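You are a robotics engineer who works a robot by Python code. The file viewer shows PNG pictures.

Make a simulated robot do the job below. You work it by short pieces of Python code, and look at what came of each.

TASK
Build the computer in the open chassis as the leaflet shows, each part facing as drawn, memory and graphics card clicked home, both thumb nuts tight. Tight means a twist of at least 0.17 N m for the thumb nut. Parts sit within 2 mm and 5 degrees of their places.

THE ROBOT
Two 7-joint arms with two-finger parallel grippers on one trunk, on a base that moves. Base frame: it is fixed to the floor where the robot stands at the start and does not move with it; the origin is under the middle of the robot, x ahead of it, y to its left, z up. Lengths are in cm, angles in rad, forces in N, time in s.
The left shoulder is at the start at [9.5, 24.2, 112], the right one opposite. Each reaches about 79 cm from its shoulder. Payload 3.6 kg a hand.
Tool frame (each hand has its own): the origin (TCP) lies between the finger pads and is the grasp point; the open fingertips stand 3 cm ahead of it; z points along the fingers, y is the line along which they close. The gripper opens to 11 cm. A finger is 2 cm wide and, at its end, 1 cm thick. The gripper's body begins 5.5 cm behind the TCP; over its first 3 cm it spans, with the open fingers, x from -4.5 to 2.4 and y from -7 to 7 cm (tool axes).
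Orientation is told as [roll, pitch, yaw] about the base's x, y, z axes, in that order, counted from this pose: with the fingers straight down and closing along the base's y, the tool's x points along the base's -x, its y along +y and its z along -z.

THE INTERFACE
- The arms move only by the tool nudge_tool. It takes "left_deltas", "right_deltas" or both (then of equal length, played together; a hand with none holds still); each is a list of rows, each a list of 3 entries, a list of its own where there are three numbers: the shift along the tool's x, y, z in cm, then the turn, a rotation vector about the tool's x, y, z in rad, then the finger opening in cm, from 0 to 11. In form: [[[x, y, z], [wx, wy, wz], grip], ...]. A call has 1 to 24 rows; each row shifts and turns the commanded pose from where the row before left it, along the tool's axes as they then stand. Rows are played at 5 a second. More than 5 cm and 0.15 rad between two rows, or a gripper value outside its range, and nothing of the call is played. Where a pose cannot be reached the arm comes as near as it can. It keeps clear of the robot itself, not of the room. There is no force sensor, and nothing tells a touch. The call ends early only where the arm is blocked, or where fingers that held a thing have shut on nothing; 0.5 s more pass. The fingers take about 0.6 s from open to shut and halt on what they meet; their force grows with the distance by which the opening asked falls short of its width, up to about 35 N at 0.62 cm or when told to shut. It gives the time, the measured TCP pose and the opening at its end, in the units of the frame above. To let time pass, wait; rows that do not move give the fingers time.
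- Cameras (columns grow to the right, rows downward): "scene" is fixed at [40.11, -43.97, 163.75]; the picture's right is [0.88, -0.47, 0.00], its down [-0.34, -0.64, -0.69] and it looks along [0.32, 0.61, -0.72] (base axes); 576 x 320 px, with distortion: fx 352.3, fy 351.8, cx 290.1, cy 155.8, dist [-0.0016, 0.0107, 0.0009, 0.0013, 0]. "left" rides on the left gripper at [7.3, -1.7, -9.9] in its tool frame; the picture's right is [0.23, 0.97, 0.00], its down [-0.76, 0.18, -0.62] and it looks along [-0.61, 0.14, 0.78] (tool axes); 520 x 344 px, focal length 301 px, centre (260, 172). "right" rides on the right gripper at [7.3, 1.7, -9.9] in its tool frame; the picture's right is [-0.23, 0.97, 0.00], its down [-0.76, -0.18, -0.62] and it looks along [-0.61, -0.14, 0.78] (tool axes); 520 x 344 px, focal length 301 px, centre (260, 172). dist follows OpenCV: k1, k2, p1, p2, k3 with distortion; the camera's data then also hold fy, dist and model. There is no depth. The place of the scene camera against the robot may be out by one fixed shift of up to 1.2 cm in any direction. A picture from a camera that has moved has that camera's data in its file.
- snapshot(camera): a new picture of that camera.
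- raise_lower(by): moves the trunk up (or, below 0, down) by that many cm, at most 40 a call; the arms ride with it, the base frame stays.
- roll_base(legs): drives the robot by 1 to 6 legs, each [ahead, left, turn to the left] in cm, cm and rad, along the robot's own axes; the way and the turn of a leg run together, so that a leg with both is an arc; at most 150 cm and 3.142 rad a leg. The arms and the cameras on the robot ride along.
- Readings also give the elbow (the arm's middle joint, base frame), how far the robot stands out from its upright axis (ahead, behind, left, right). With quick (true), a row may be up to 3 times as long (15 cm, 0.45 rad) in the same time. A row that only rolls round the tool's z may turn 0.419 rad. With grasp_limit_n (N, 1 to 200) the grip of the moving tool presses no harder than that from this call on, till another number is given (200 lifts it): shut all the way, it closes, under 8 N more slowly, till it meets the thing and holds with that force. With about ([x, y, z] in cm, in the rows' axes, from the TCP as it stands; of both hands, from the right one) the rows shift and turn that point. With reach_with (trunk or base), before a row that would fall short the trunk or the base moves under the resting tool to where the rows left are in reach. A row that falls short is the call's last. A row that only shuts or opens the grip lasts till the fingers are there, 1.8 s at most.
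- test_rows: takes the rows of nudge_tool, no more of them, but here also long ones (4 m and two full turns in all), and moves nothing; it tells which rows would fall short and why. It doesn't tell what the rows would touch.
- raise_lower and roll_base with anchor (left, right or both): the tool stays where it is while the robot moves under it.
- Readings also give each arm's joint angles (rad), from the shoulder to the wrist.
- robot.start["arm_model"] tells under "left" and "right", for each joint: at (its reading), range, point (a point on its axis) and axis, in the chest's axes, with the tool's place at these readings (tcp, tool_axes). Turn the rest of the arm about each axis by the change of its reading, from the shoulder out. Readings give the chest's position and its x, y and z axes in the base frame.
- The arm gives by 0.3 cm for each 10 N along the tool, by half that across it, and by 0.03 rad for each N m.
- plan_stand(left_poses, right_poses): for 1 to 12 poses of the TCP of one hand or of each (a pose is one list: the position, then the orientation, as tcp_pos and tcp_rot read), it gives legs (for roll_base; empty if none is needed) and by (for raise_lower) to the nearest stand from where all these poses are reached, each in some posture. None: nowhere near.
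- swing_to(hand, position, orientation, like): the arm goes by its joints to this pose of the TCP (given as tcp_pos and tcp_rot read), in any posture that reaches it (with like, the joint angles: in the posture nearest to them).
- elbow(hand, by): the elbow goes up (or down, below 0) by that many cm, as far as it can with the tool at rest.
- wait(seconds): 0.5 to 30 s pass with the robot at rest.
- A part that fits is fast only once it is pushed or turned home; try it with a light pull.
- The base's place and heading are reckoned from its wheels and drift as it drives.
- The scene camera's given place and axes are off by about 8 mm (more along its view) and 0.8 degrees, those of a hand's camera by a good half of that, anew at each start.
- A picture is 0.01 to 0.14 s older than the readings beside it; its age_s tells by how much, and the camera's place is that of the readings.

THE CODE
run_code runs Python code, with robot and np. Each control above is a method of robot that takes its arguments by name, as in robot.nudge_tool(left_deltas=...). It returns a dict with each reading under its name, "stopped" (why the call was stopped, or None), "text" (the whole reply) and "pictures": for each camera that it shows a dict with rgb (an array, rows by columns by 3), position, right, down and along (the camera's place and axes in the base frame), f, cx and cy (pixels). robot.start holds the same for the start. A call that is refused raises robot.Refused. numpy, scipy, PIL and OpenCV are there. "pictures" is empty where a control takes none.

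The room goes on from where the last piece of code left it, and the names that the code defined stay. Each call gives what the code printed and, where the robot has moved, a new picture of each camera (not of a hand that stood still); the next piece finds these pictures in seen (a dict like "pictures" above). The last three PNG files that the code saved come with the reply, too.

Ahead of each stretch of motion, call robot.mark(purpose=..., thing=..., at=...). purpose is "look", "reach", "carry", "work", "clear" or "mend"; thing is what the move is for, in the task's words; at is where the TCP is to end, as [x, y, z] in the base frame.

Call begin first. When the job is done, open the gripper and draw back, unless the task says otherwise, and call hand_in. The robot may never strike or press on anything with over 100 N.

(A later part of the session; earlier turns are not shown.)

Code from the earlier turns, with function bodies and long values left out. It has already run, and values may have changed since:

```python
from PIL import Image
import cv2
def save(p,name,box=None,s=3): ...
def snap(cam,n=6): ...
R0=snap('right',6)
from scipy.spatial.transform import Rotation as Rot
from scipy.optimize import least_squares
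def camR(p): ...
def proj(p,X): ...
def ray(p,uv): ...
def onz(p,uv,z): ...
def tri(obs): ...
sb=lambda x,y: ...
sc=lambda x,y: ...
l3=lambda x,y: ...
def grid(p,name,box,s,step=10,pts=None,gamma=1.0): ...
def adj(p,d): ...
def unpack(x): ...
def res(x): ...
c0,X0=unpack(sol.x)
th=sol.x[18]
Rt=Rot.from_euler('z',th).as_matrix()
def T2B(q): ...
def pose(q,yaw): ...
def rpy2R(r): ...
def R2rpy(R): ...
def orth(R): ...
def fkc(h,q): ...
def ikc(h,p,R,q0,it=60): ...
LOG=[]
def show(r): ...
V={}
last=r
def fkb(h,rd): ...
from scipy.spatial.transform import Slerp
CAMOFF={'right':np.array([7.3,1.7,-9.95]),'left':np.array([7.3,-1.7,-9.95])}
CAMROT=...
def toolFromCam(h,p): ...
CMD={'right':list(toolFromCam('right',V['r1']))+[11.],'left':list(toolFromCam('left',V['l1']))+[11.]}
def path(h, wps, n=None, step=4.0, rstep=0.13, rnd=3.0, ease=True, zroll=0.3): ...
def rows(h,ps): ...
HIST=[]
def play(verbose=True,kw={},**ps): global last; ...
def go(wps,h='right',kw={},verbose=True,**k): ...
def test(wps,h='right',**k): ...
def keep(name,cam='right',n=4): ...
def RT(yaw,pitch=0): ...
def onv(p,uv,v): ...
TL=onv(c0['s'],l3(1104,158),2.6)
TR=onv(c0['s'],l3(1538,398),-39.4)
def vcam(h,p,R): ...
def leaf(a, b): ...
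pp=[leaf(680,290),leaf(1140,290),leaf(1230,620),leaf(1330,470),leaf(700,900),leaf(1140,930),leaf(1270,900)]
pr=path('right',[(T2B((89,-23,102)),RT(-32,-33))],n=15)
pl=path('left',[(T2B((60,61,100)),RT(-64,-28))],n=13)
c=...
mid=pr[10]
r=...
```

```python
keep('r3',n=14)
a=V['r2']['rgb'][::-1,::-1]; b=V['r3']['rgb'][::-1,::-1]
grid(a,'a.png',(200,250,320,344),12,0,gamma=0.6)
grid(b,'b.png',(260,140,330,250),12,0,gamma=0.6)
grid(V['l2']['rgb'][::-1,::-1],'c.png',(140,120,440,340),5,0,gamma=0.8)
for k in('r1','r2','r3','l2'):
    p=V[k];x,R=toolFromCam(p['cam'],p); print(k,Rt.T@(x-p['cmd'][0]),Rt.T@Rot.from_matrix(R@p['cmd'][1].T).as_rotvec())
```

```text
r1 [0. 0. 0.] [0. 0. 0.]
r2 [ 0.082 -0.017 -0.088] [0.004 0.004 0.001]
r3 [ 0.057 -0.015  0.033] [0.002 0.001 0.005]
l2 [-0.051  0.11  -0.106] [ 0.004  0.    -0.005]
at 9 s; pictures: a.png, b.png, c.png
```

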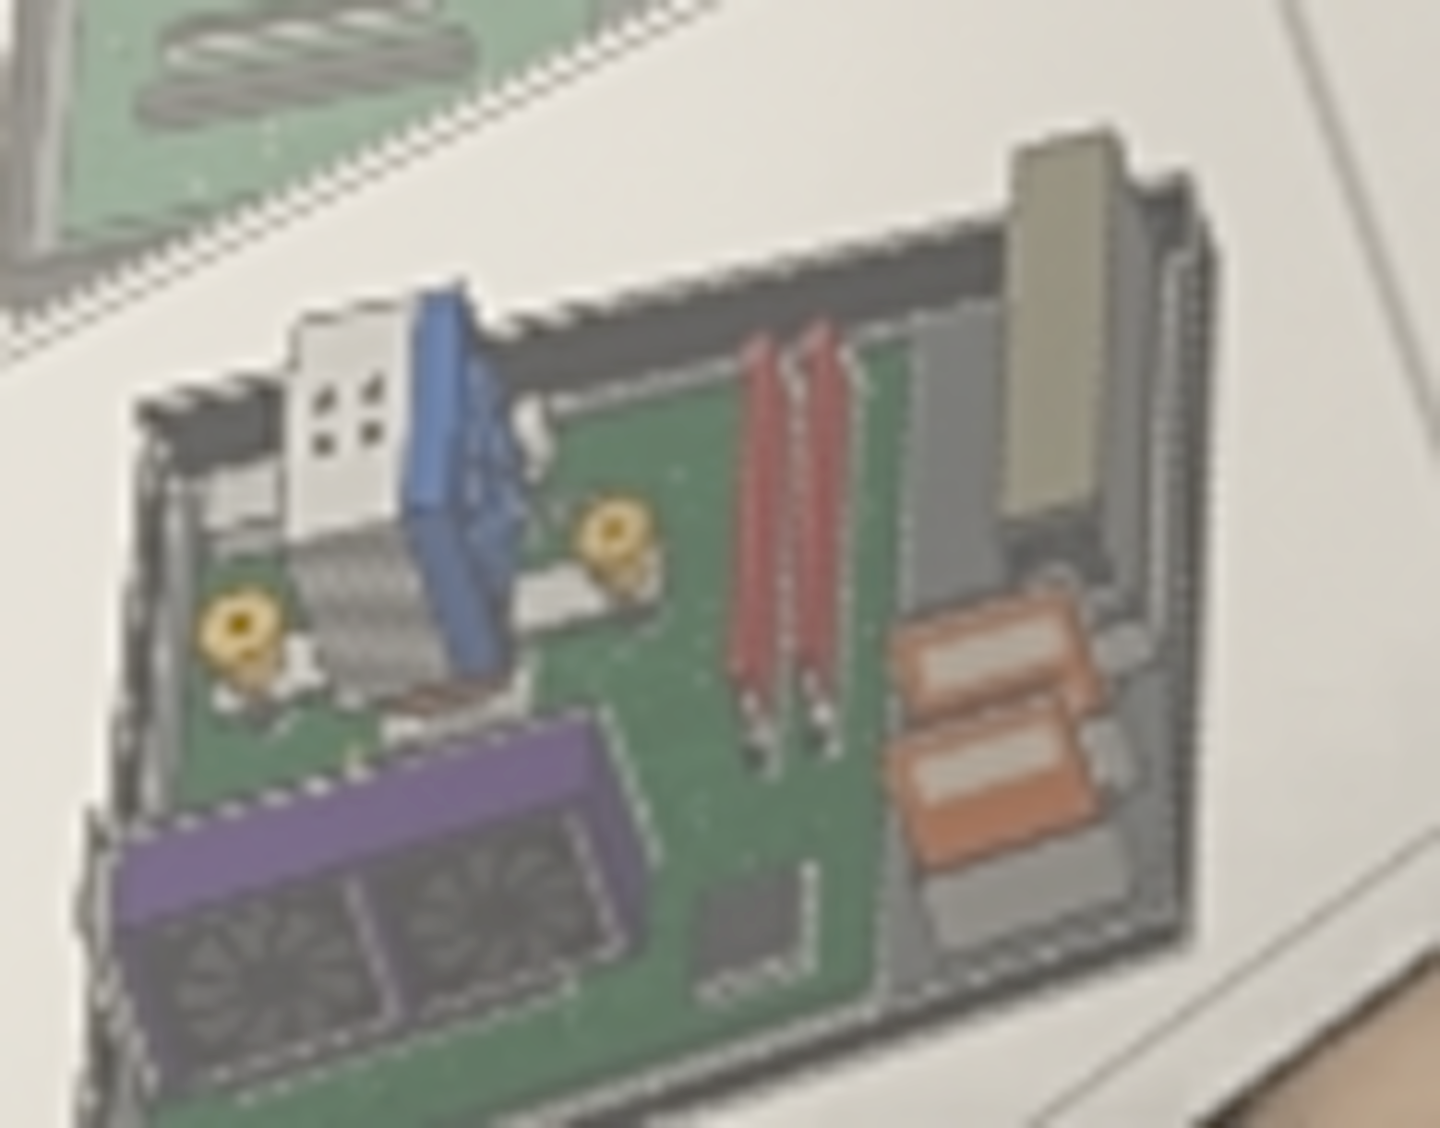

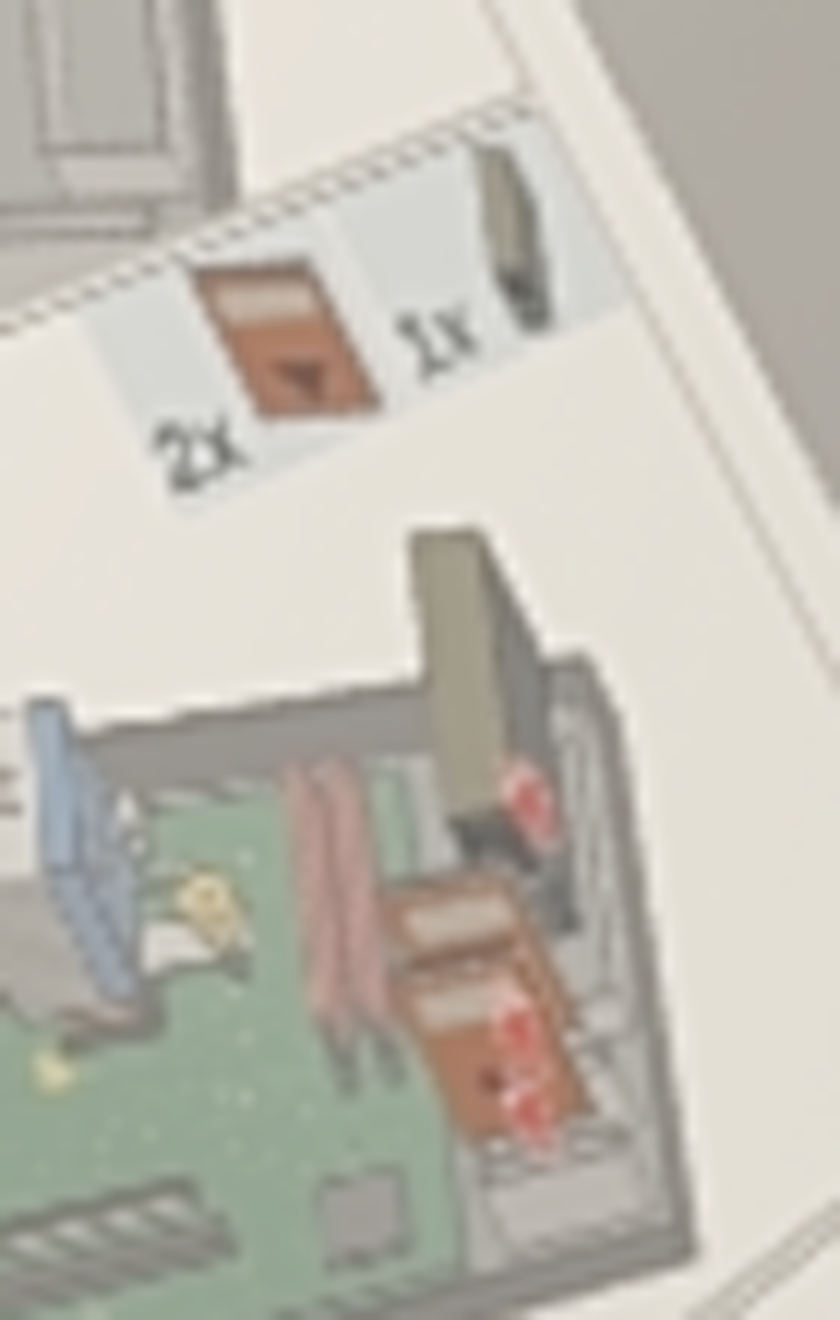

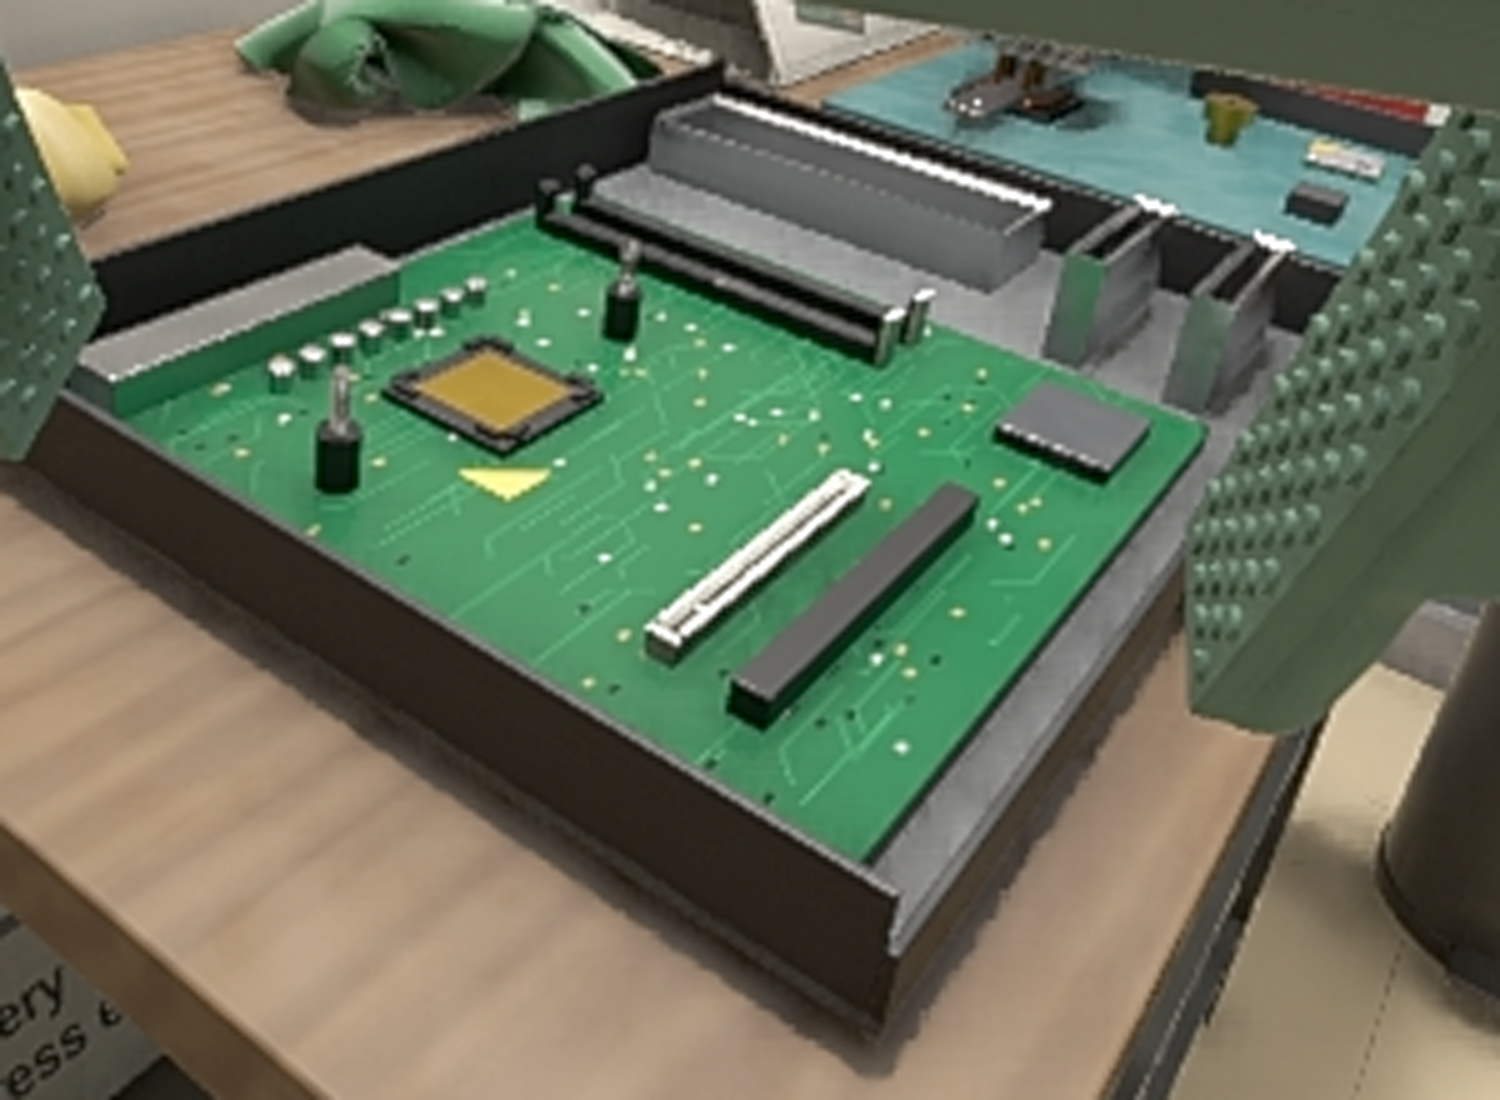

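```python
def mark(purpose,thing,q): robot.mark(purpose=purpose,thing=thing,at=[float(round(a,2)) for a in T2B(q)])
test([(T2B((71,-9,102)),RT(-95)),(T2B((64.3,-10,93)),RT(-180),6)])
mark('reach','processor (CPU)',(64.1,-10.4,85.5))
r=go([(T2B((71,-9,102)),RT(-95))]); p=keep('r4')
grid(p,'a.png',(0,0,520,260),3,20,gamma=0.7)
```

```text
16 rows every row is in reach
right t 11.2 cmdT [ 71.  -9. 102.] e [ 0.01  -0.107  0.01 ] [-0.003  0.    -0.002] ecam [0. 0. 0.] [0. 0. 0.] w 10.99 q [2.047, 1.573, -1.515, 2.128, -2.265, 2.337, -1.567] elb [ 49.172 -26.602 113.   ] chz 112.3
at 11 s; pictures: scene, right, a.png
```

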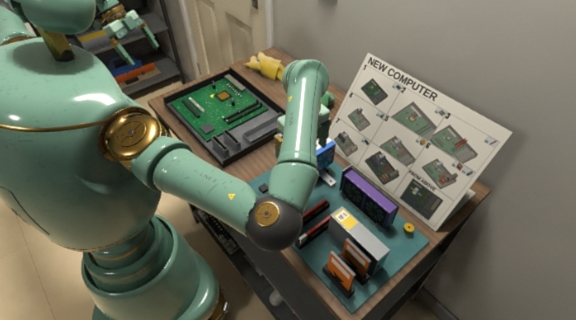

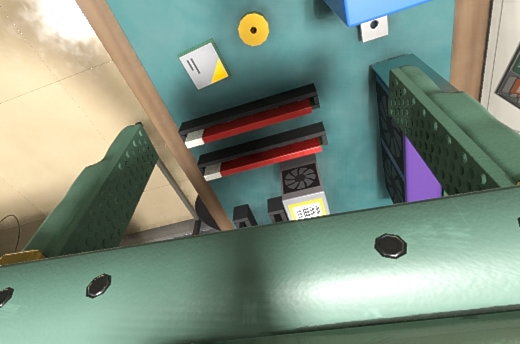

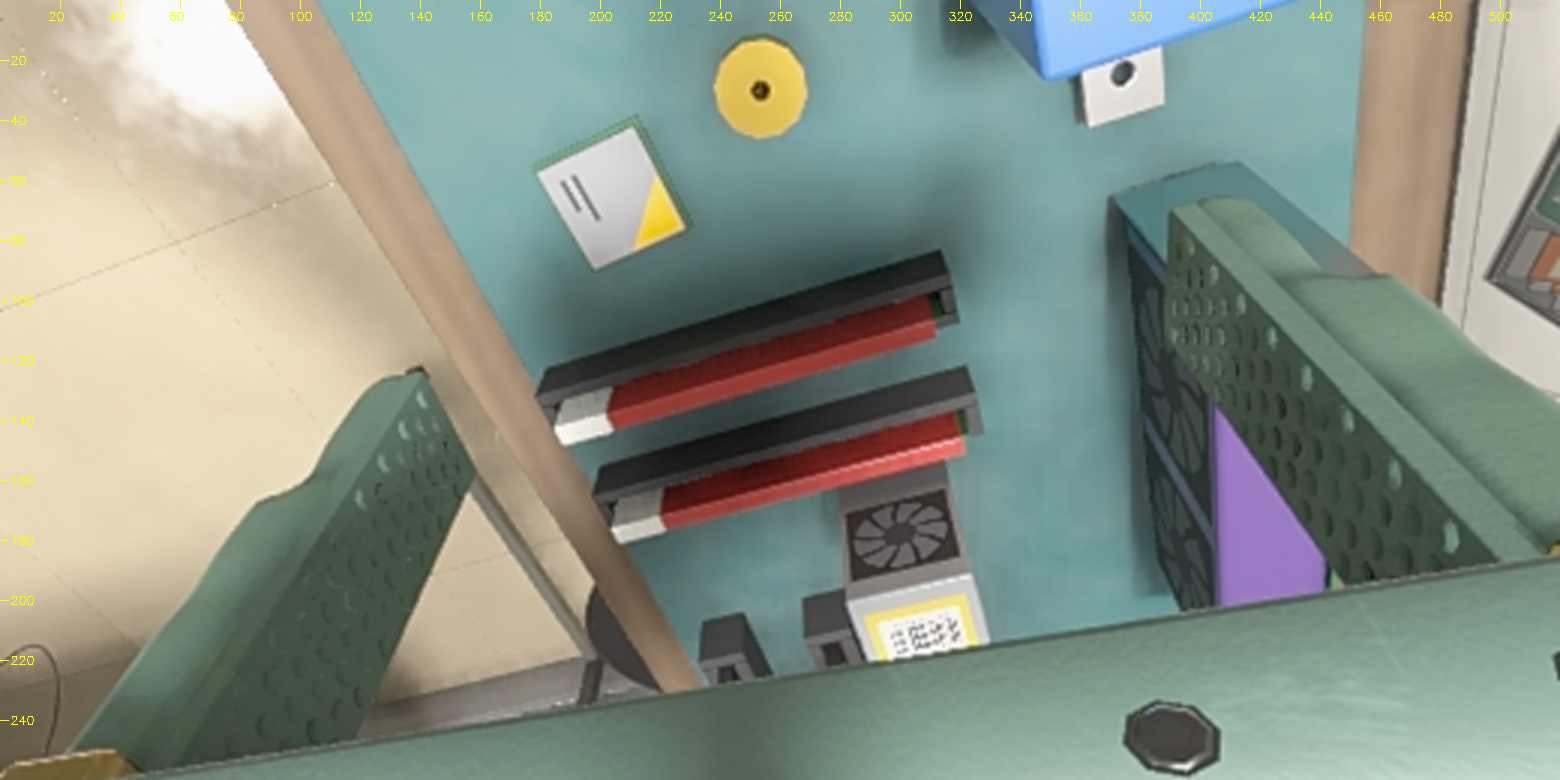

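```python
r4=V['r4']
for n,uv,z in [('nut',l3(761,90),85),('holeR',l3(1122,73),83.9),('c1',l3(539,172),82.8),('c2',l3(632,126),82.8),('c3',l3(686,229),82.8),('c4',l3(595,269),82.8)]: print(n,Rt.T@onz(r4,uv,z))
l2f=lambda x,y:(520-(140+x/5),344-(120+y/5))
print(Rt.T@tri([(r4,l3(761,90)),(V['l2'],l2f(1231,99))])[0])
print(Rt.T@tri([(V['r1'],(170.3,82.8)),(V['l2'],l2f(966,104))])[0])
# finger outline in the tool frame
def ontool(h,uv,ax,val,d6=None):
    c=vcam(h,np.zeros(3),np.eye(3))
    if d6 is not None: c=adj(c,d6)
    o,d=ray(c,uv); return o+d*(val-o[ax])/d[ax]
for uv in [(390,69.5),(389,110),(141,124),(158.6,157.2)]: print('tip corner',ontool('right',uv,1,5.5 if uv[0]>260 else -5.5))
for uv in [(398,66),(412,66),(441,91),(462,91),(486,107),(519,126)]: print('outline',ontool('right',uv,0,0.6))
for uv in [(128,127),(103,159),(86,167),(60,203),(28,247)]: print('outline',ontool('right',uv,0,0.6))
```

```text
nut [70.818 -7.786 85.   ]
holeR [ 80.691 -10.836  83.9  ]
c1 [63.126 -8.363 82.8  ]
c2 [66.503 -8.009 82.8  ]
c3 [ 66.869 -11.544  82.8  ]
c4 [ 63.409 -11.869  82.8  ]
[70.774 -7.813 84.895]
[79.91   0.794 83.281]
tip corner [2.293 5.5   1.211]
tip corner [0.616 5.5   1.162]
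tip corner [ 1.583 -5.5    2.787]
tip corner [-0.398 -5.5    2.744]
outline [0.6   7.238 5.187]
outline [0.6   7.777 4.834]
outline [0.6   7.799 1.857]
outline [0.6   8.444 1.52 ]
outline [0.6   8.544 0.063]
outline [ 0.6    8.748 -1.384]
outline [ 0.6   -7.531  4.956]
outline [ 0.6   -7.742  1.953]
outline [ 0.6   -8.455  1.524]
outline [ 0.6   -8.419 -0.943]
outline [ 0.6   -8.398 -3.186]
at 11 s; pictures: none, as the robot has not moved
```

```python
r=go([(T2B((65,-10.2,93)),RT(-175),5.2)]); p=keep('r5')
grid(p,'a.png',(0,0,520,260),3,20,gamma=0.7)
```

```text
Traceback (most recent call last):
  File "code17", line 2, in <module>
    r=go([(T2B((65,-10.2,93)),RT(-175),5.2)]); p=keep('r5')
  File "code11", line 51, in go
    def go(wps,h='right',kw={},verbose=True,**k): return play(verbose=verbose,kw=kw,**{h:path(h,wps,**k)})
                                                         ~~~~^^^^^^^^^^^^^^^^^^^^^^^^^^^^^^^^^^^^^^^^^^^^^
  File "code11", line 40, in play
    r=robot.nudge_tool(**a,**kw); last=r; LOG.append({k:v for k,v in r.items() if k!='pictures'})
Refused: row 2 steps farther than a row can; nothing moved
at 11 s; pictures: scene
```

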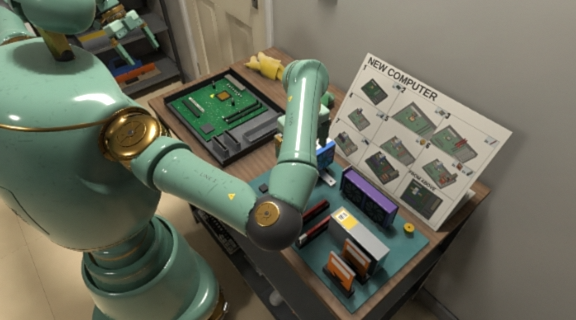

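```python
path.__defaults__=(None,4.0,0.13,3.0,True,0.14)
r=go([(T2B((65,-10.2,93)),RT(-175),5.2)]); p=keep('r5')
grid(p,'a.png',(0,0,520,260),3,20,gamma=0.7)
```

```text
right t 14.2 cmdT [ 65.  -10.2  93. ] e [ 0.005 -0.083 -0.04 ] [-0.     0.002  0.002] ecam [0. 0. 0.] [0. 0. 0.] w 5.09 q [2.018, 1.824, -1.765, 2.36, -2.251, 2.005, -0.007] elb [ 42.037 -27.814 110.28 ] chz 112.25
at 14 s; pictures: scene, right, a.png
```

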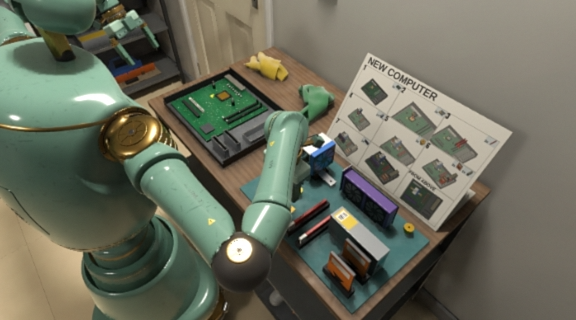

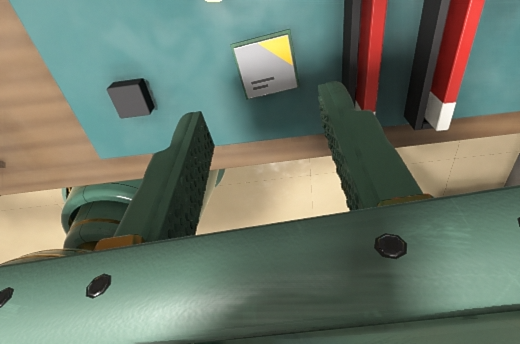

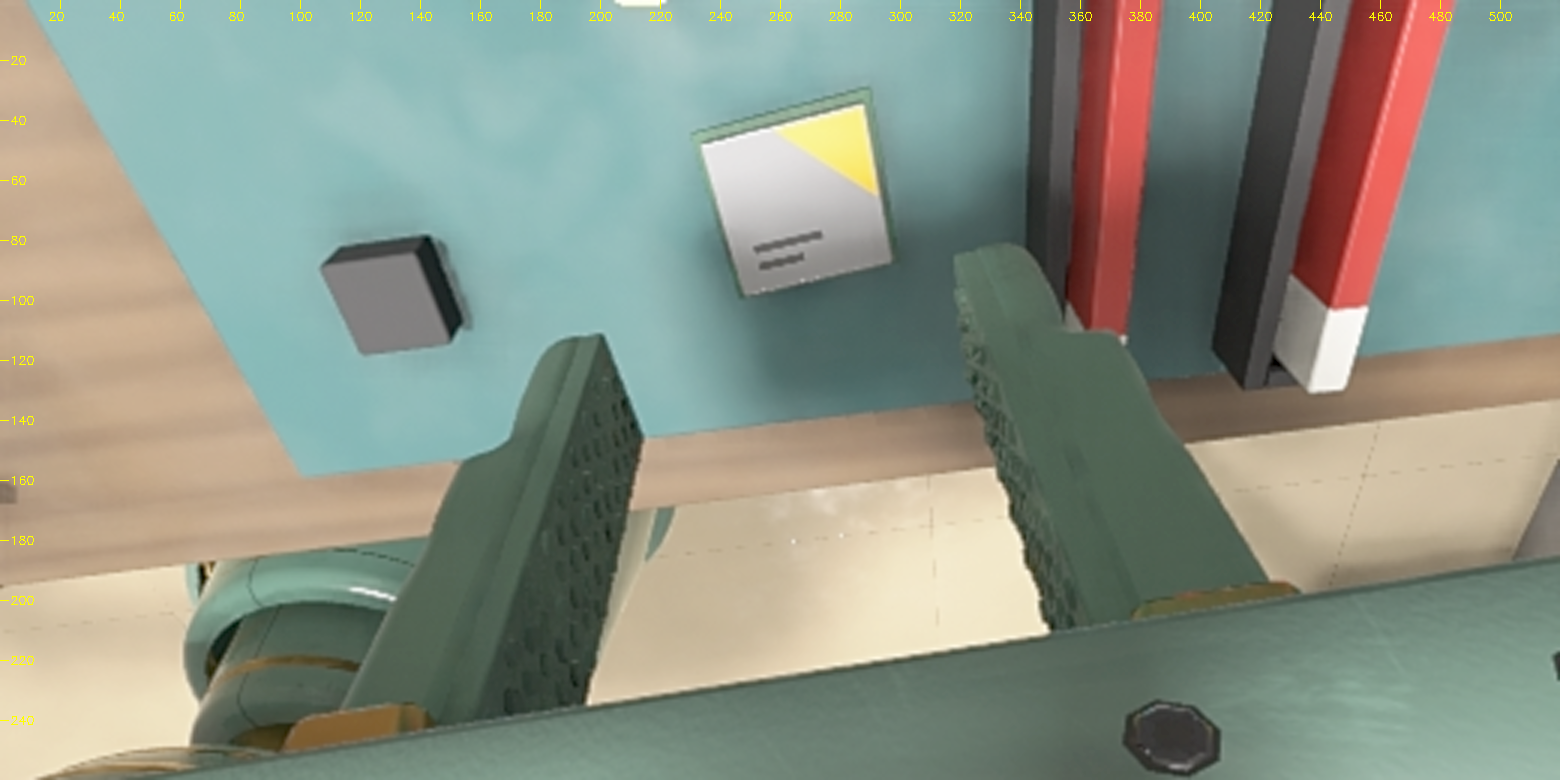

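```python
from scipy.ndimage import map_coordinates, gaussian_filter1d
def samp(im,uv,order=1):
    uv=np.asarray(uv); return np.stack([map_coordinates(im[...,c],[uv[...,1]-.5,uv[...,0]-.5],order=order,mode='nearest') for c in range(3)],-1)
def edge(p,a,b,w=1.8,trim=0.12,it=2):
    a=np.array(a,float);b=np.array(b,float)
    for k in range(it):
        L=np.linalg.norm(b-a); t=(b-a)/L; n=np.array([-t[1],t[0]])
        s=np.linspace(trim*L,(1-trim)*L,max(6,int(L))); o=np.arange(-w-1,w+1.01,0.1)
        I=samp(p['flt'],a+s[:,None,None]*t+o[None,:,None]*n)
        g=np.linalg.norm(gaussian_filter1d(I,5,axis=1,order=1),axis=2); g[:,:10]=0; g[:,-10:]=0
        d=o[g.argmax(1)]
        c=least_squares(lambda c:c[0]+c[1]*s/L-d,[np.median(d),0],loss='soft_l1',f_scale=0.3).x
        a,b=a+n*c[0],b+n*(c[0]+c[1])
    return np.array([a,b])
def isect(l,m):
    h=np.cross(np.cross(np.r_[l[0],1],np.r_[l[1],1]),np.cross(np.r_[m[0],1],np.r_[m[1],1])); return h[:2]/h[2]
def quad(p,q,w=1.5):
    E=[edge(p,q[i],q[(i+1)%len(q)],w) for i in range(len(q))]
    return [isect(E[i-1],E[i]) for i in range(len(q))]
def tiles(items,name,r=14,s=12,cols=4,gamma=0.7):
    T=[]
    for p,uv in items:
        uv=np.atleast_2d(uv); c=np.round(uv[0]).astype(int)
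        im=np.pad(p['rgb'],((r,r),(r,r),(0,0)))[c[1]:c[1]+2*r,c[0]:c[0]+2*r]
        im=cv2.resize(im,None,fx=s,fy=s,interpolation=cv2.INTER_CUBIC); im=(255*(im/255.)**gamma).astype(np.uint8)
        for q in uv: cv2.circle(im,tuple(int(round(a)) for a in (q-c+r)*s),3,(255,0,255),1)
        cv2.putText(im,'%d,%d'%tuple(c-r),(2,12),0,0.45,(255,255,0),1); im[-1]=255; im[:,-1]=255; T.append(im)
    while len(T)%cols: T.append(T[0]*0)
    Image.fromarray(np.vstack([np.hstack(T[i:i+cols]) for i in range(0,len(T),cols)])).save(name)
r5=V['r5'];r1=V['r1'];r2=V['r2'];r3=V['r3']
q4=quad(r4,[l3(539,172),l3(632,126),l3(686,229),l3(595,269)],1.0)
q5=quad(r5,[l3(745,297),l3(701,146),l3(862,103),l3(891,261)],1.0)
print(np.array(q4),np.array(q5))
tiles([(r2,(141.3,123.7)),(r2,(158.6,157.2)),(r2,(390,69.5)),(r2,(389,110)),(r5,(201.3,111.5)),(r5,(214.7,145.3)),(r5,(318,85.3)),(R0,(141.3,123.7))]+[(r5,q) for q in q5],'a.png')
```

```text
[[178.865  57.767]
 [211.158  42.29 ]
 [228.687  76.324]
 [198.023  89.803]] [[247.993  98.924]
 [233.552  48.697]
 [287.789  34.212]
 [297.393  87.395]]
at 14 s; pictures: a.png
```

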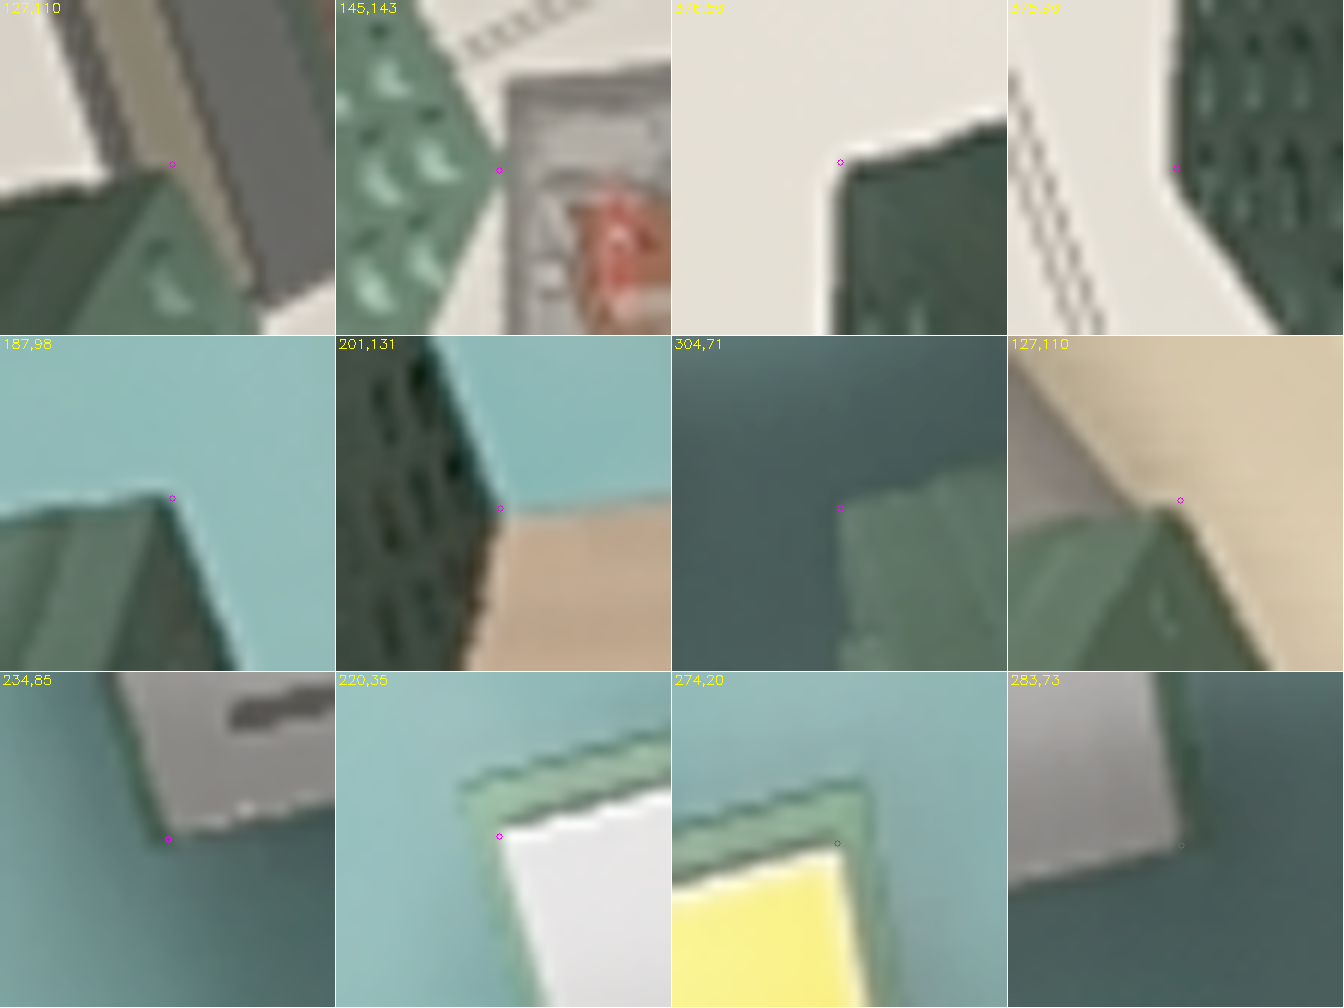

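```python
import time
def rod(w):
    a=np.sqrt(w@w); K=np.array([[0,-w[2],w[1]],[w[2],0,-w[0]],[-w[1],w[0],0]])
    return np.eye(3)+K+K@K/2 if a<1e-6 else np.eye(3)+np.sin(a)/a*K+(1-np.cos(a))/a/a*K@K
def Rz(a): return np.array([[np.cos(a),-np.sin(a),0],[np.sin(a),np.cos(a),0],[0,0,1]])
def toolT(v):
    p=V[v]
    if 'toolT' not in p:
        x,R=toolFromCam(p['cam'],p); p['toolT']=(Rt.T@x,Rt.T@R)
    return p['toolT']
def mkcam(h,x,R,he): return (x+R@(CAMOFF[h]+he[:3]),R@CAMROT[h]@rod(he[3:6]),301.4*(1+he[6]))
def camT(v,he,nz):
    x,R=toolT(v); return mkcam(V[v]['cam'],x+nz[:3],rod(nz[3:])@R,he)
def pj(c,X):
    q=(np.asarray(X,float)-c[0])@c[1]; return q[...,:2]/q[...,2:]*c[2]+[260,172]
def ry(c,uv):
    d=c[1]@np.array([(uv[0]-260)/c[2],(uv[1]-172)/c[2],1]); return d/np.linalg.norm(d)
def hit(c,uv,val,ax=2):
    d=ry(c,uv); return c[0]+d*(val-c[0][ax])/d[ax]
def ldist(c,A,B,e):
    a,b=pj(c,np.array([A,B])); t=(b-a)/np.linalg.norm(b-a); return (e-a)@np.array([-t[1],t[0]])
class BA:
    def __init__(s): s.P={}; s.B={}
    def par(s,n,v,sig=None):
        if n not in s.P: s.P[n]=np.array(v,float).reshape(-1)
        if sig is not None:
            v0=np.array(v,float).reshape(-1); sg=np.array(sig,float); s.B['prior '+n]=([n],lambda x:(x-v0)/sg,False)
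    def view(s,v,sp=0.05,sr=0.0015):
        h=V[v]['cam']
        if 'he'+h not in s.P: s.par('he'+h,np.zeros(7),[.4]*3+[.008]*3+[.003])
        if 'n'+v not in s.P: s.par('n'+v,np.zeros(6),[sp]*3+[sr]*3)
        return ['he'+h,'n'+v]
    def cam(s,v): return camT(v,*[s.P[k] for k in s.view(v)])
    def tool(s,v):
        s.view(v); x,R=toolT(v); n=s.P['n'+v]; return x+n[:3],rod(n[3:])@R
    def pt(s,n,v,uv,sig=0.3,z=84):
        uv=np.array(uv,float); s.par(n,hit(s.cam(v),uv,z))
        if 'prior '+n not in s.B: s.par(n,s.P[n].copy(),30.)
        s.B[n+'@'+v]=(s.view(v)+[n],lambda he,nz,X:(pj(camT(v,he,nz),X)-uv)/sig,True)
    def fpt(s,key,v,deps,f,uv,sig=0.3):
        uv=np.array(uv,float)
        s.B[key+'@'+v]=(s.view(v)+deps,lambda he,nz,*a:((pj(camT(v,he,nz),f(*a))-uv)/sig).ravel(),True)
    def ln(s,key,v,deps,f,e,sig=0.3):
        s.B[key+'@'+v]=(s.view(v)+deps,lambda he,nz,*a:ldist(camT(v,he,nz),*f(*a),e)/sig,True)
    def con(s,key,deps,f): s.B[key]=(deps,lambda *a:np.atleast_1d(f(*a)),False)
    def solve(s,it=8,show=6):
        idx={};n=0
        for k,v in s.P.items(): idx[k]=np.arange(n,n+len(v)); n+=len(v)
        for t in range(it):
            H=np.eye(n)*1e-6;g=np.zeros(n);rs={}
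            for key,(deps,f,rob) in s.B.items():
                a=[s.P[k] for k in deps]; r=f(*a); J=[]
                for x in a:
                    for j in range(len(x)):
                        x[j]+=1e-5; J.append((f(*a)-r)/1e-5); x[j]-=1e-5
                J=np.array(J); w=1/np.sqrt(1+(r/2)**2) if rob else np.ones(len(r)); ii=np.concatenate([idx[k] for k in deps])
                H[np.ix_(ii,ii)]+=(J*w)@J.T; g[ii]+=J@(w*r); rs[key]=r
            d=-np.linalg.solve(H,g)
            for k in s.P: s.P[k]+=d[idx[k]]
            if np.abs(d).max()<2e-3: break
        s.C=np.linalg.inv(H); s.idx=idx; sd=np.sqrt(np.diag(s.C)); s.sd={k:sd[idx[k]] for k in idx}; s.rs=rs
        al=np.concatenate(list(rs.values())); print('it',t,'n',n,'m',len(al),'chi2',round(al@al,1),[(k,round(float(np.abs(rs[k]).max()),1)) for k in sorted(rs,key=lambda k:-np.abs(rs[k]).max())[:show]])
    def pr(s,*ks):
        for k in ks: print(k,np.array2string(s.P[k],precision=4 if k[0] in 'nh' else 3),'+-',s.sd[k])
B=BA()
for i in range(4): B.pt('cpu%d'%i,'r4',q4[i],z=82.8); B.pt('cpu%d'%i,'r5',q5[i])
B.con('cpuflat',['cpu%d'%i for i in range(4)],lambda *a:np.diff([x[2] for x in a])/0.01)
B.par('mat',[59.5,4.5,82.3,0,28,44])
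def matp(m,a,b): return m[:3]+Rz(m[3])@np.array([a*m[4],-b*m[5],0])
near=lambda m:(matp(m,0,0),matp(m,0,.5)); left=lambda m:(matp(m,0,0),matp(m,1,0)); far=lambda m:(matp(m,1,0),matp(m,1,.7))
B.ln('matN','r5',['mat'],near,edge(r5,l3(303,476),l3(455,462)));B.ln('matN2','r5',['mat'],near,edge(r5,l3(650,438),l3(970,401)));B.ln('matN3','r5',['mat'],near,edge(r5,l3(1365,356),l3(1555,334)))
B.ln('matL','r5',['mat'],lambda m:(matp(m,0,0),matp(m,.4,0)),edge(r5,l3(301,476),l3(31,0)))
B.ln('matN','r4',['mat'],near,edge(r4,l3(319,0),l3(538,390)));B.ln('matF','r4',['mat'],far,edge(r4,l3(1364,0),l3(1352,240)))
B.ln('matF','r1',['mat'],far,edge(r1,(146,130.6),(204,129.7)));B.ln('matF2','r1',['mat'],far,edge(r1,(18,133),(42,132.7)))
B.fpt('matFL','r1',['mat'],lambda m:matp(m,1,0),(204.3,129.7),.4)
B.pt('fanNR','r1',(20,85),.5,z=91);B.pt('fanNR','r4',l3(1044,80),.5)
B.pt('Ln1','r1',(39.3,194.7));B.pt('Ln1','r2',(268.75,50));B.pt('Ln2','r1',(58.6,199.8));B.pt('Ln2','r2',(300,41.9))
f3=lambda x,y:(520-(100+x/5),344-(100+y/5)); f2=lambda x,y:(520-x/3,344-(90+y/3))
for i,(a,b) in enumerate([((389,553),(790,188)),((231,1054),(722,375)),((1104,1055),(1065,455)),((981,1176),(1006,489)),((443,487),(815,158)),((708,1061),(899,413)),((1444,1057),(1226,493)),((862,1068),(963,435))]):
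    B.pt('lf%d'%i,'r3',f3(*a),.4,z=95);B.pt('lf%d'%i,'r2',f2(*b),.4)
B.pt('ram2w','r5',l3(1331,309),.5,z=86);B.pt('ram2w','r4',l3(662,515),.5)
B.pt('ram2x','r5',l3(1368,305),.5,z=86);B.pt('ram2x','r4',l3(666,530),.5)
B.pt('nut1','r4',l3(761,90),z=85);B.pt('holeR','r4',l3(1122,73));B.pt('holeL','r1',(170.3,82.8))
t0=time.time();B.solve();print(time.time()-t0)
B.pr('heright','mat','cpu0','cpu1','cpu2','cpu3','fanNR','ram2w','nr1','nr2','nr3','nr4','nr5')
def tipcam(h='right'): return mkcam(h,np.zeros(3),np.eye(3),B.P['he'+h])
TIP=[((141.2,124.2),-1,1,10.99),((158.8,157.4),-1,-1,10.99),((390,70.0),1,1,10.99),((388.7,111.8),1,-1,10.99),((201.0,111.0),-1,1,5.09),((214.7,145.6),-1,-1,5.09),((318,85.2),1,1,5.09)]
for uv,sy,sx,w in TIP: print(hit(tipcam(),uv,sy*w/2,1),hit(tipcam(),uv,3,2))
```

```text
it 6 n 103 m 192 chi2 26.4 [('prior heright', 2.2), ('lf5@r2', 1.4), ('lf4@r2', 1.2), ('lf0@r2', 1.2), ('matFL@r1', 1.1), ('lf5@r3', 1.0)]
0.20369887351989746
heright [-0.8975 -0.2876  0.1528  0.001  -0.0023 -0.0003 -0.    ] +- [0.089 0.099 0.306 0.002 0.003 0.004 0.003]
mat [59.167  3.86  83.05  -0.006 27.991 44.013] +- [   0.091    0.084    0.35     0.005    0.196 1000.   ]
cpu0 [62.996 -8.925 83.8  ] +- [0.085 0.075 0.405]
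cpu1 [66.348 -8.606 83.801] +- [0.061 0.069 0.405]
cpu2 [ 66.695 -11.941  83.801] +- [0.065 0.09  0.406]
cpu3 [ 63.333 -12.278  83.801] +- [0.087 0.097 0.406]
fanNR [76.188 -8.006 94.113] +- [0.094 0.129 0.348]
ram2w [ 62.863 -19.963  87.371] +- [0.207 0.269 0.526]
nr1 [ 0.0137  0.0071 -0.0105  0.0003  0.0002  0.0001] +- [0.048 0.049 0.049 0.001 0.001 0.001]
nr2 [-0.0046 -0.0105  0.0157 -0.0001 -0.     -0.0005] +- [0.042 0.048 0.041 0.001 0.001 0.001]
nr3 [ 0.0117  0.0112 -0.009   0.     -0.0001  0.0003] +- [0.045 0.048 0.043 0.001 0.001 0.001]
nr4 [-0.025   0.0047 -0.0036  0.0003  0.0001  0.0001] +- [0.046 0.048 0.046 0.001 0.001 0.001]
nr5 [ 0.0041 -0.0126  0.0075  0.0002  0.0001 -0.    ] +- [0.049 0.047 0.048 0.001 0.001 0.001]
[ 0.95  -5.495  2.378] [ 0.671 -5.848  3.   ]
[-0.944 -5.495  2.337] [-1.345 -5.872  3.   ]
[0.98  5.495 2.283] [0.659 5.737 3.   ]
[-0.921  5.495  2.271] [-1.364  5.741  3.   ]
[ 1.017 -2.545  2.239] [ 0.677 -2.795  3.   ]
[-0.86  -2.545  2.255] [-1.309 -2.79   3.   ]
[1.248 2.545 1.739] [0.684 2.669 3.   ]
at 14 s; pictures: none, as the robot has not moved
```

```python
B.par('tip',[0.95,0.05,3.0],[.1,.1,.05])
def addtip(h,uv,sy,sx,w,sig=0.3):
    uv=np.array(uv,float)
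    B.con('tip%s%d%d_%.2f'%(h,sy,sx,w),['he'+h,'tip'],lambda he,t:(pj(mkcam(h,np.zeros(3),np.eye(3),he),[sx*t[0],sy*(w/2+t[1]),t[2]])-uv)/sig)
for a in TIP: addtip('right',*a)
B.par('heright',np.zeros(7),[.6]*3+[.008]*3+[.002])
B.solve();B.pr('heright','tip','mat','cpu0','cpu1','cpu2','cpu3','fanNR','ram2w')
for uv in [(398,66),(412,66),(441,91),(462,91),(486,107),(519,126),(128,127),(103,159),(86,167),(60,203),(28,247)]: print('outline',hit(tipcam(),uv,0.8,0))
c=B.cam('r5');zm=B.P['mat'][2]
print('holder foot',hit(c,l3(1028,150),zm),hit(c,l3(1213,347),zm),'ram top',hit(c,l3(1116,100),B.P['ram2w'][2]),hit(c,l3(1152,100),B.P['ram2w'][2]))
grid(V['l2']['rgb'][::-1,::-1],'a.png',(370,125,430,175),16,0)
grid(r5,'b.png',(220,20,310,110),11,10)
```

```text
it 7 n 106 m 209 chi2 33.7 [('tipright-1-1_5.09', 1.4), ('lf0@r2', 1.3), ('prior heright', 1.3), ('lf5@r2', 1.3), ('tipright11_5.09', 1.2), ('matFL@r1', 1.1)]
heright [-0.8031 -0.3077  0.6325 -0.     -0.0001 -0.0016 -0.0002] +- [0.04  0.029 0.063 0.002 0.002 0.001 0.002]
tip [0.968 0.082 2.985] +- [0.007 0.014 0.049]
mat [59.181  3.845 82.577 -0.004 28.012 44.045] +- [   0.072    0.07     0.135    0.002    0.15  1000.   ]
cpu0 [63.008 -8.918 83.253] +- [0.081 0.045 0.184]
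cpu1 [66.373 -8.59  83.253] +- [0.057 0.043 0.184]
cpu2 [ 66.729 -11.936  83.253] +- [0.056 0.055 0.185]
cpu3 [ 63.354 -12.283  83.253] +- [0.079 0.058 0.185]
fanNR [76.193 -7.911 93.741] +- [0.056 0.087 0.177]
ram2w [ 62.865 -20.043  86.77 ] +- [0.193 0.233 0.363]
outline [0.8   6.104 3.58 ]
outline [0.8   6.563 3.281]
outline [0.8   6.584 0.744]
outline [0.8   7.134 0.458]
outline [ 0.8    7.22  -0.783]
outline [ 0.8    7.395 -2.016]
outline [ 0.8   -6.455  3.336]
outline [ 0.8   -6.63   0.784]
outline [ 0.8   -7.234  0.418]
outline [ 0.8   -7.201 -1.678]
outline [ 0.8   -7.18  -3.583]
holder foot [ 65.141 -15.32   82.577] [ 59.827 -19.903  82.577] ram top [ 67.125 -15.773  86.77 ] [ 67.045 -16.344  86.77 ]
at 14 s; pictures: a.png, b.png
```

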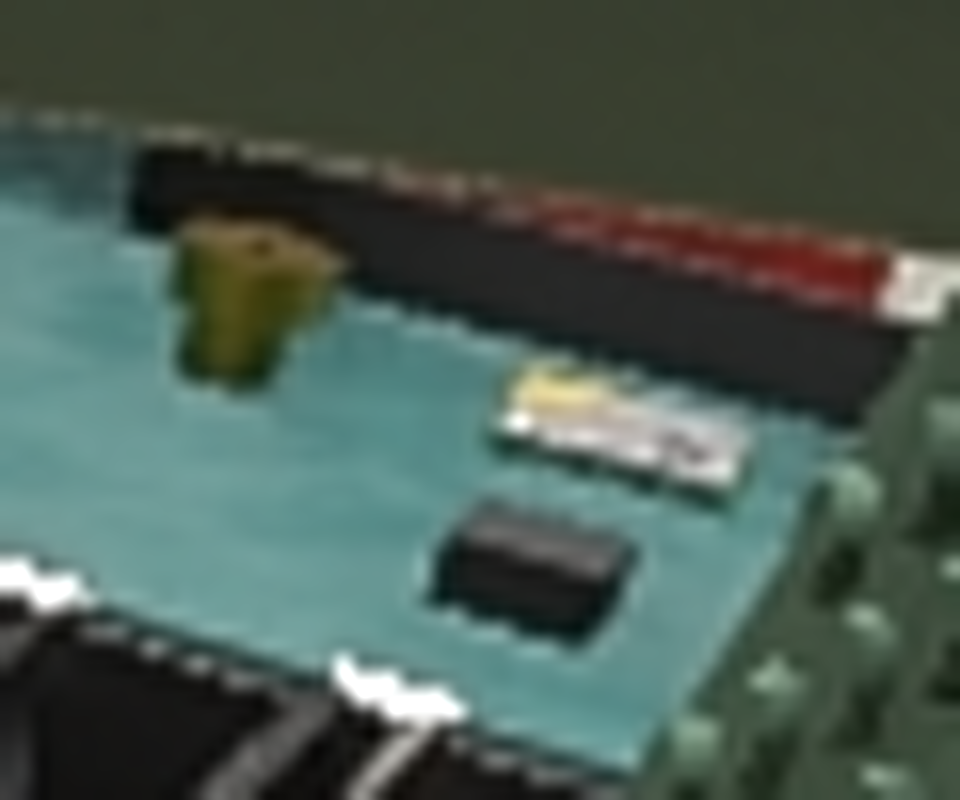

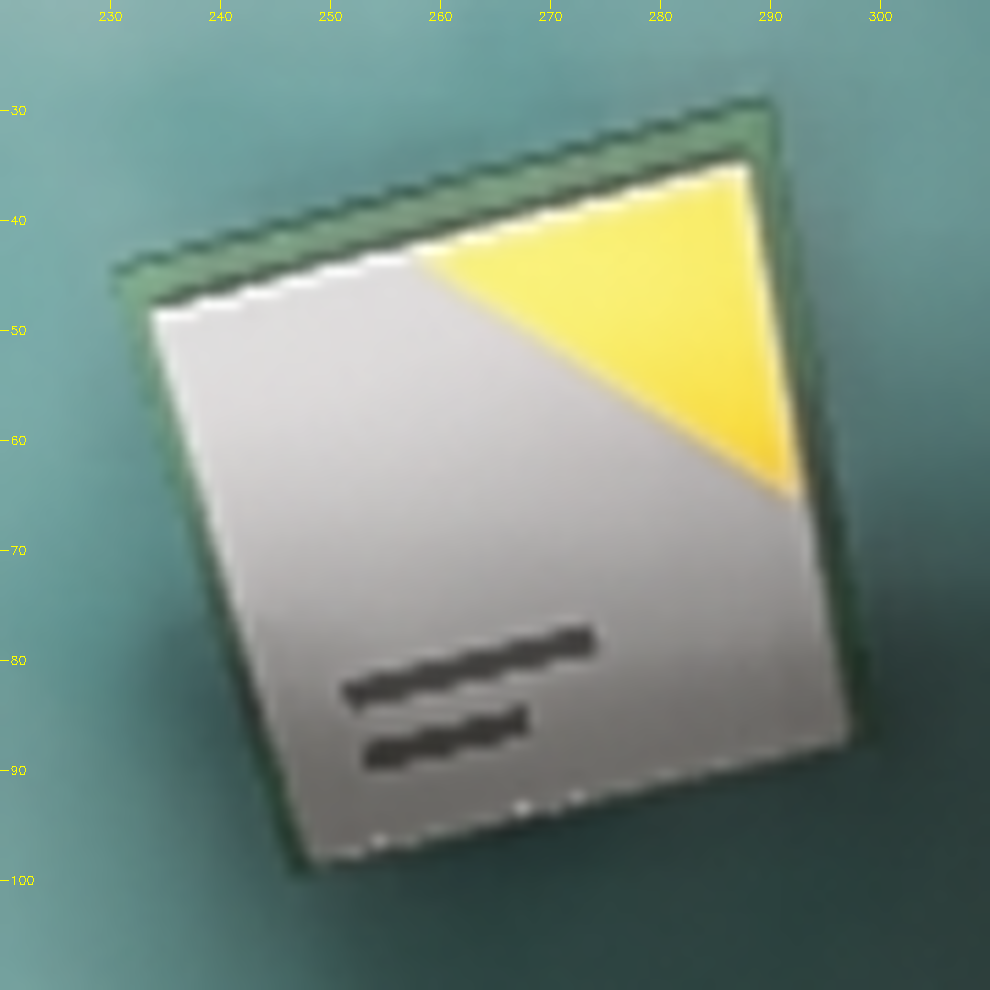

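```python
r=go([(T2B((64.87,-10.4,87.0)),RT(-174.2),5.2)],step=2.5); p=keep('r6'); r6=p
c=B.cam('r6'); g=pj(c,[B.P['cpu%d'%i] for i in range(4)])
q6=quad(p,g,2.5);print(g,np.array(q6))
grid(p,'a.png',(120,40,400,220),5,20,gamma=0.7,pts=q6)
```

```text
right t 15.4 cmdT [ 64.87 -10.4   87.  ] e [ 0.021 -0.043  0.16 ] [ 0.001  0.006 -0.003] ecam [0. 0. 0.] [0. 0. 0.] w 5.09 q [1.932, 1.815, -1.927, 2.334, -2.276, 1.744, 0.105] elb [ 42.037 -27.814 110.28 ] chz 112.25
[[235.247 144.207]
 [214.61   83.125]
 [288.186  65.662]
 [299.841 131.238]] [[234.513 144.683]
 [212.134  87.192]
 [288.299  68.432]
 [301.669 130.782]]
at 16 s; pictures: scene, right, a.png
```

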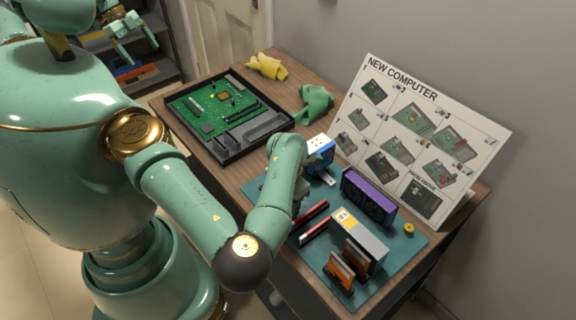

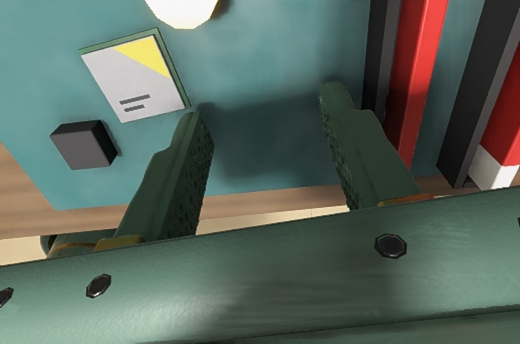

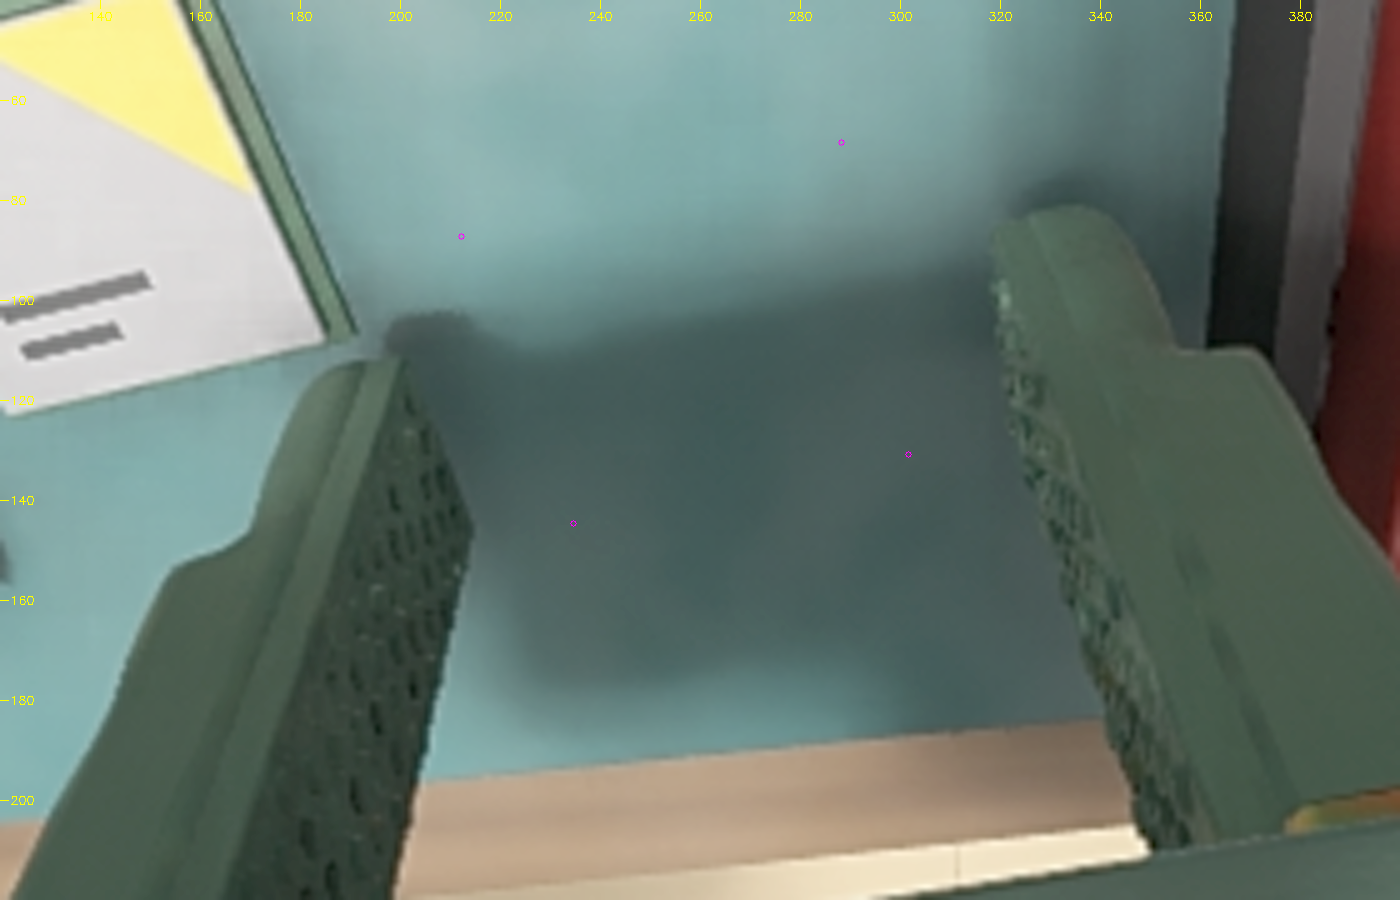

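```python
p=keep('r6b')
print(np.abs(p['flt']-r6['flt']).max())
grid(p,'a.png',(20,0,260,230),6,20,gamma=0.8)
l=keep('l3','left'); grid(l['rgb'][::-1,::-1],'b.png',(320,115,440,185),10,0)
```

```text
6.0
at 16 s; pictures: a.png, b.png
```

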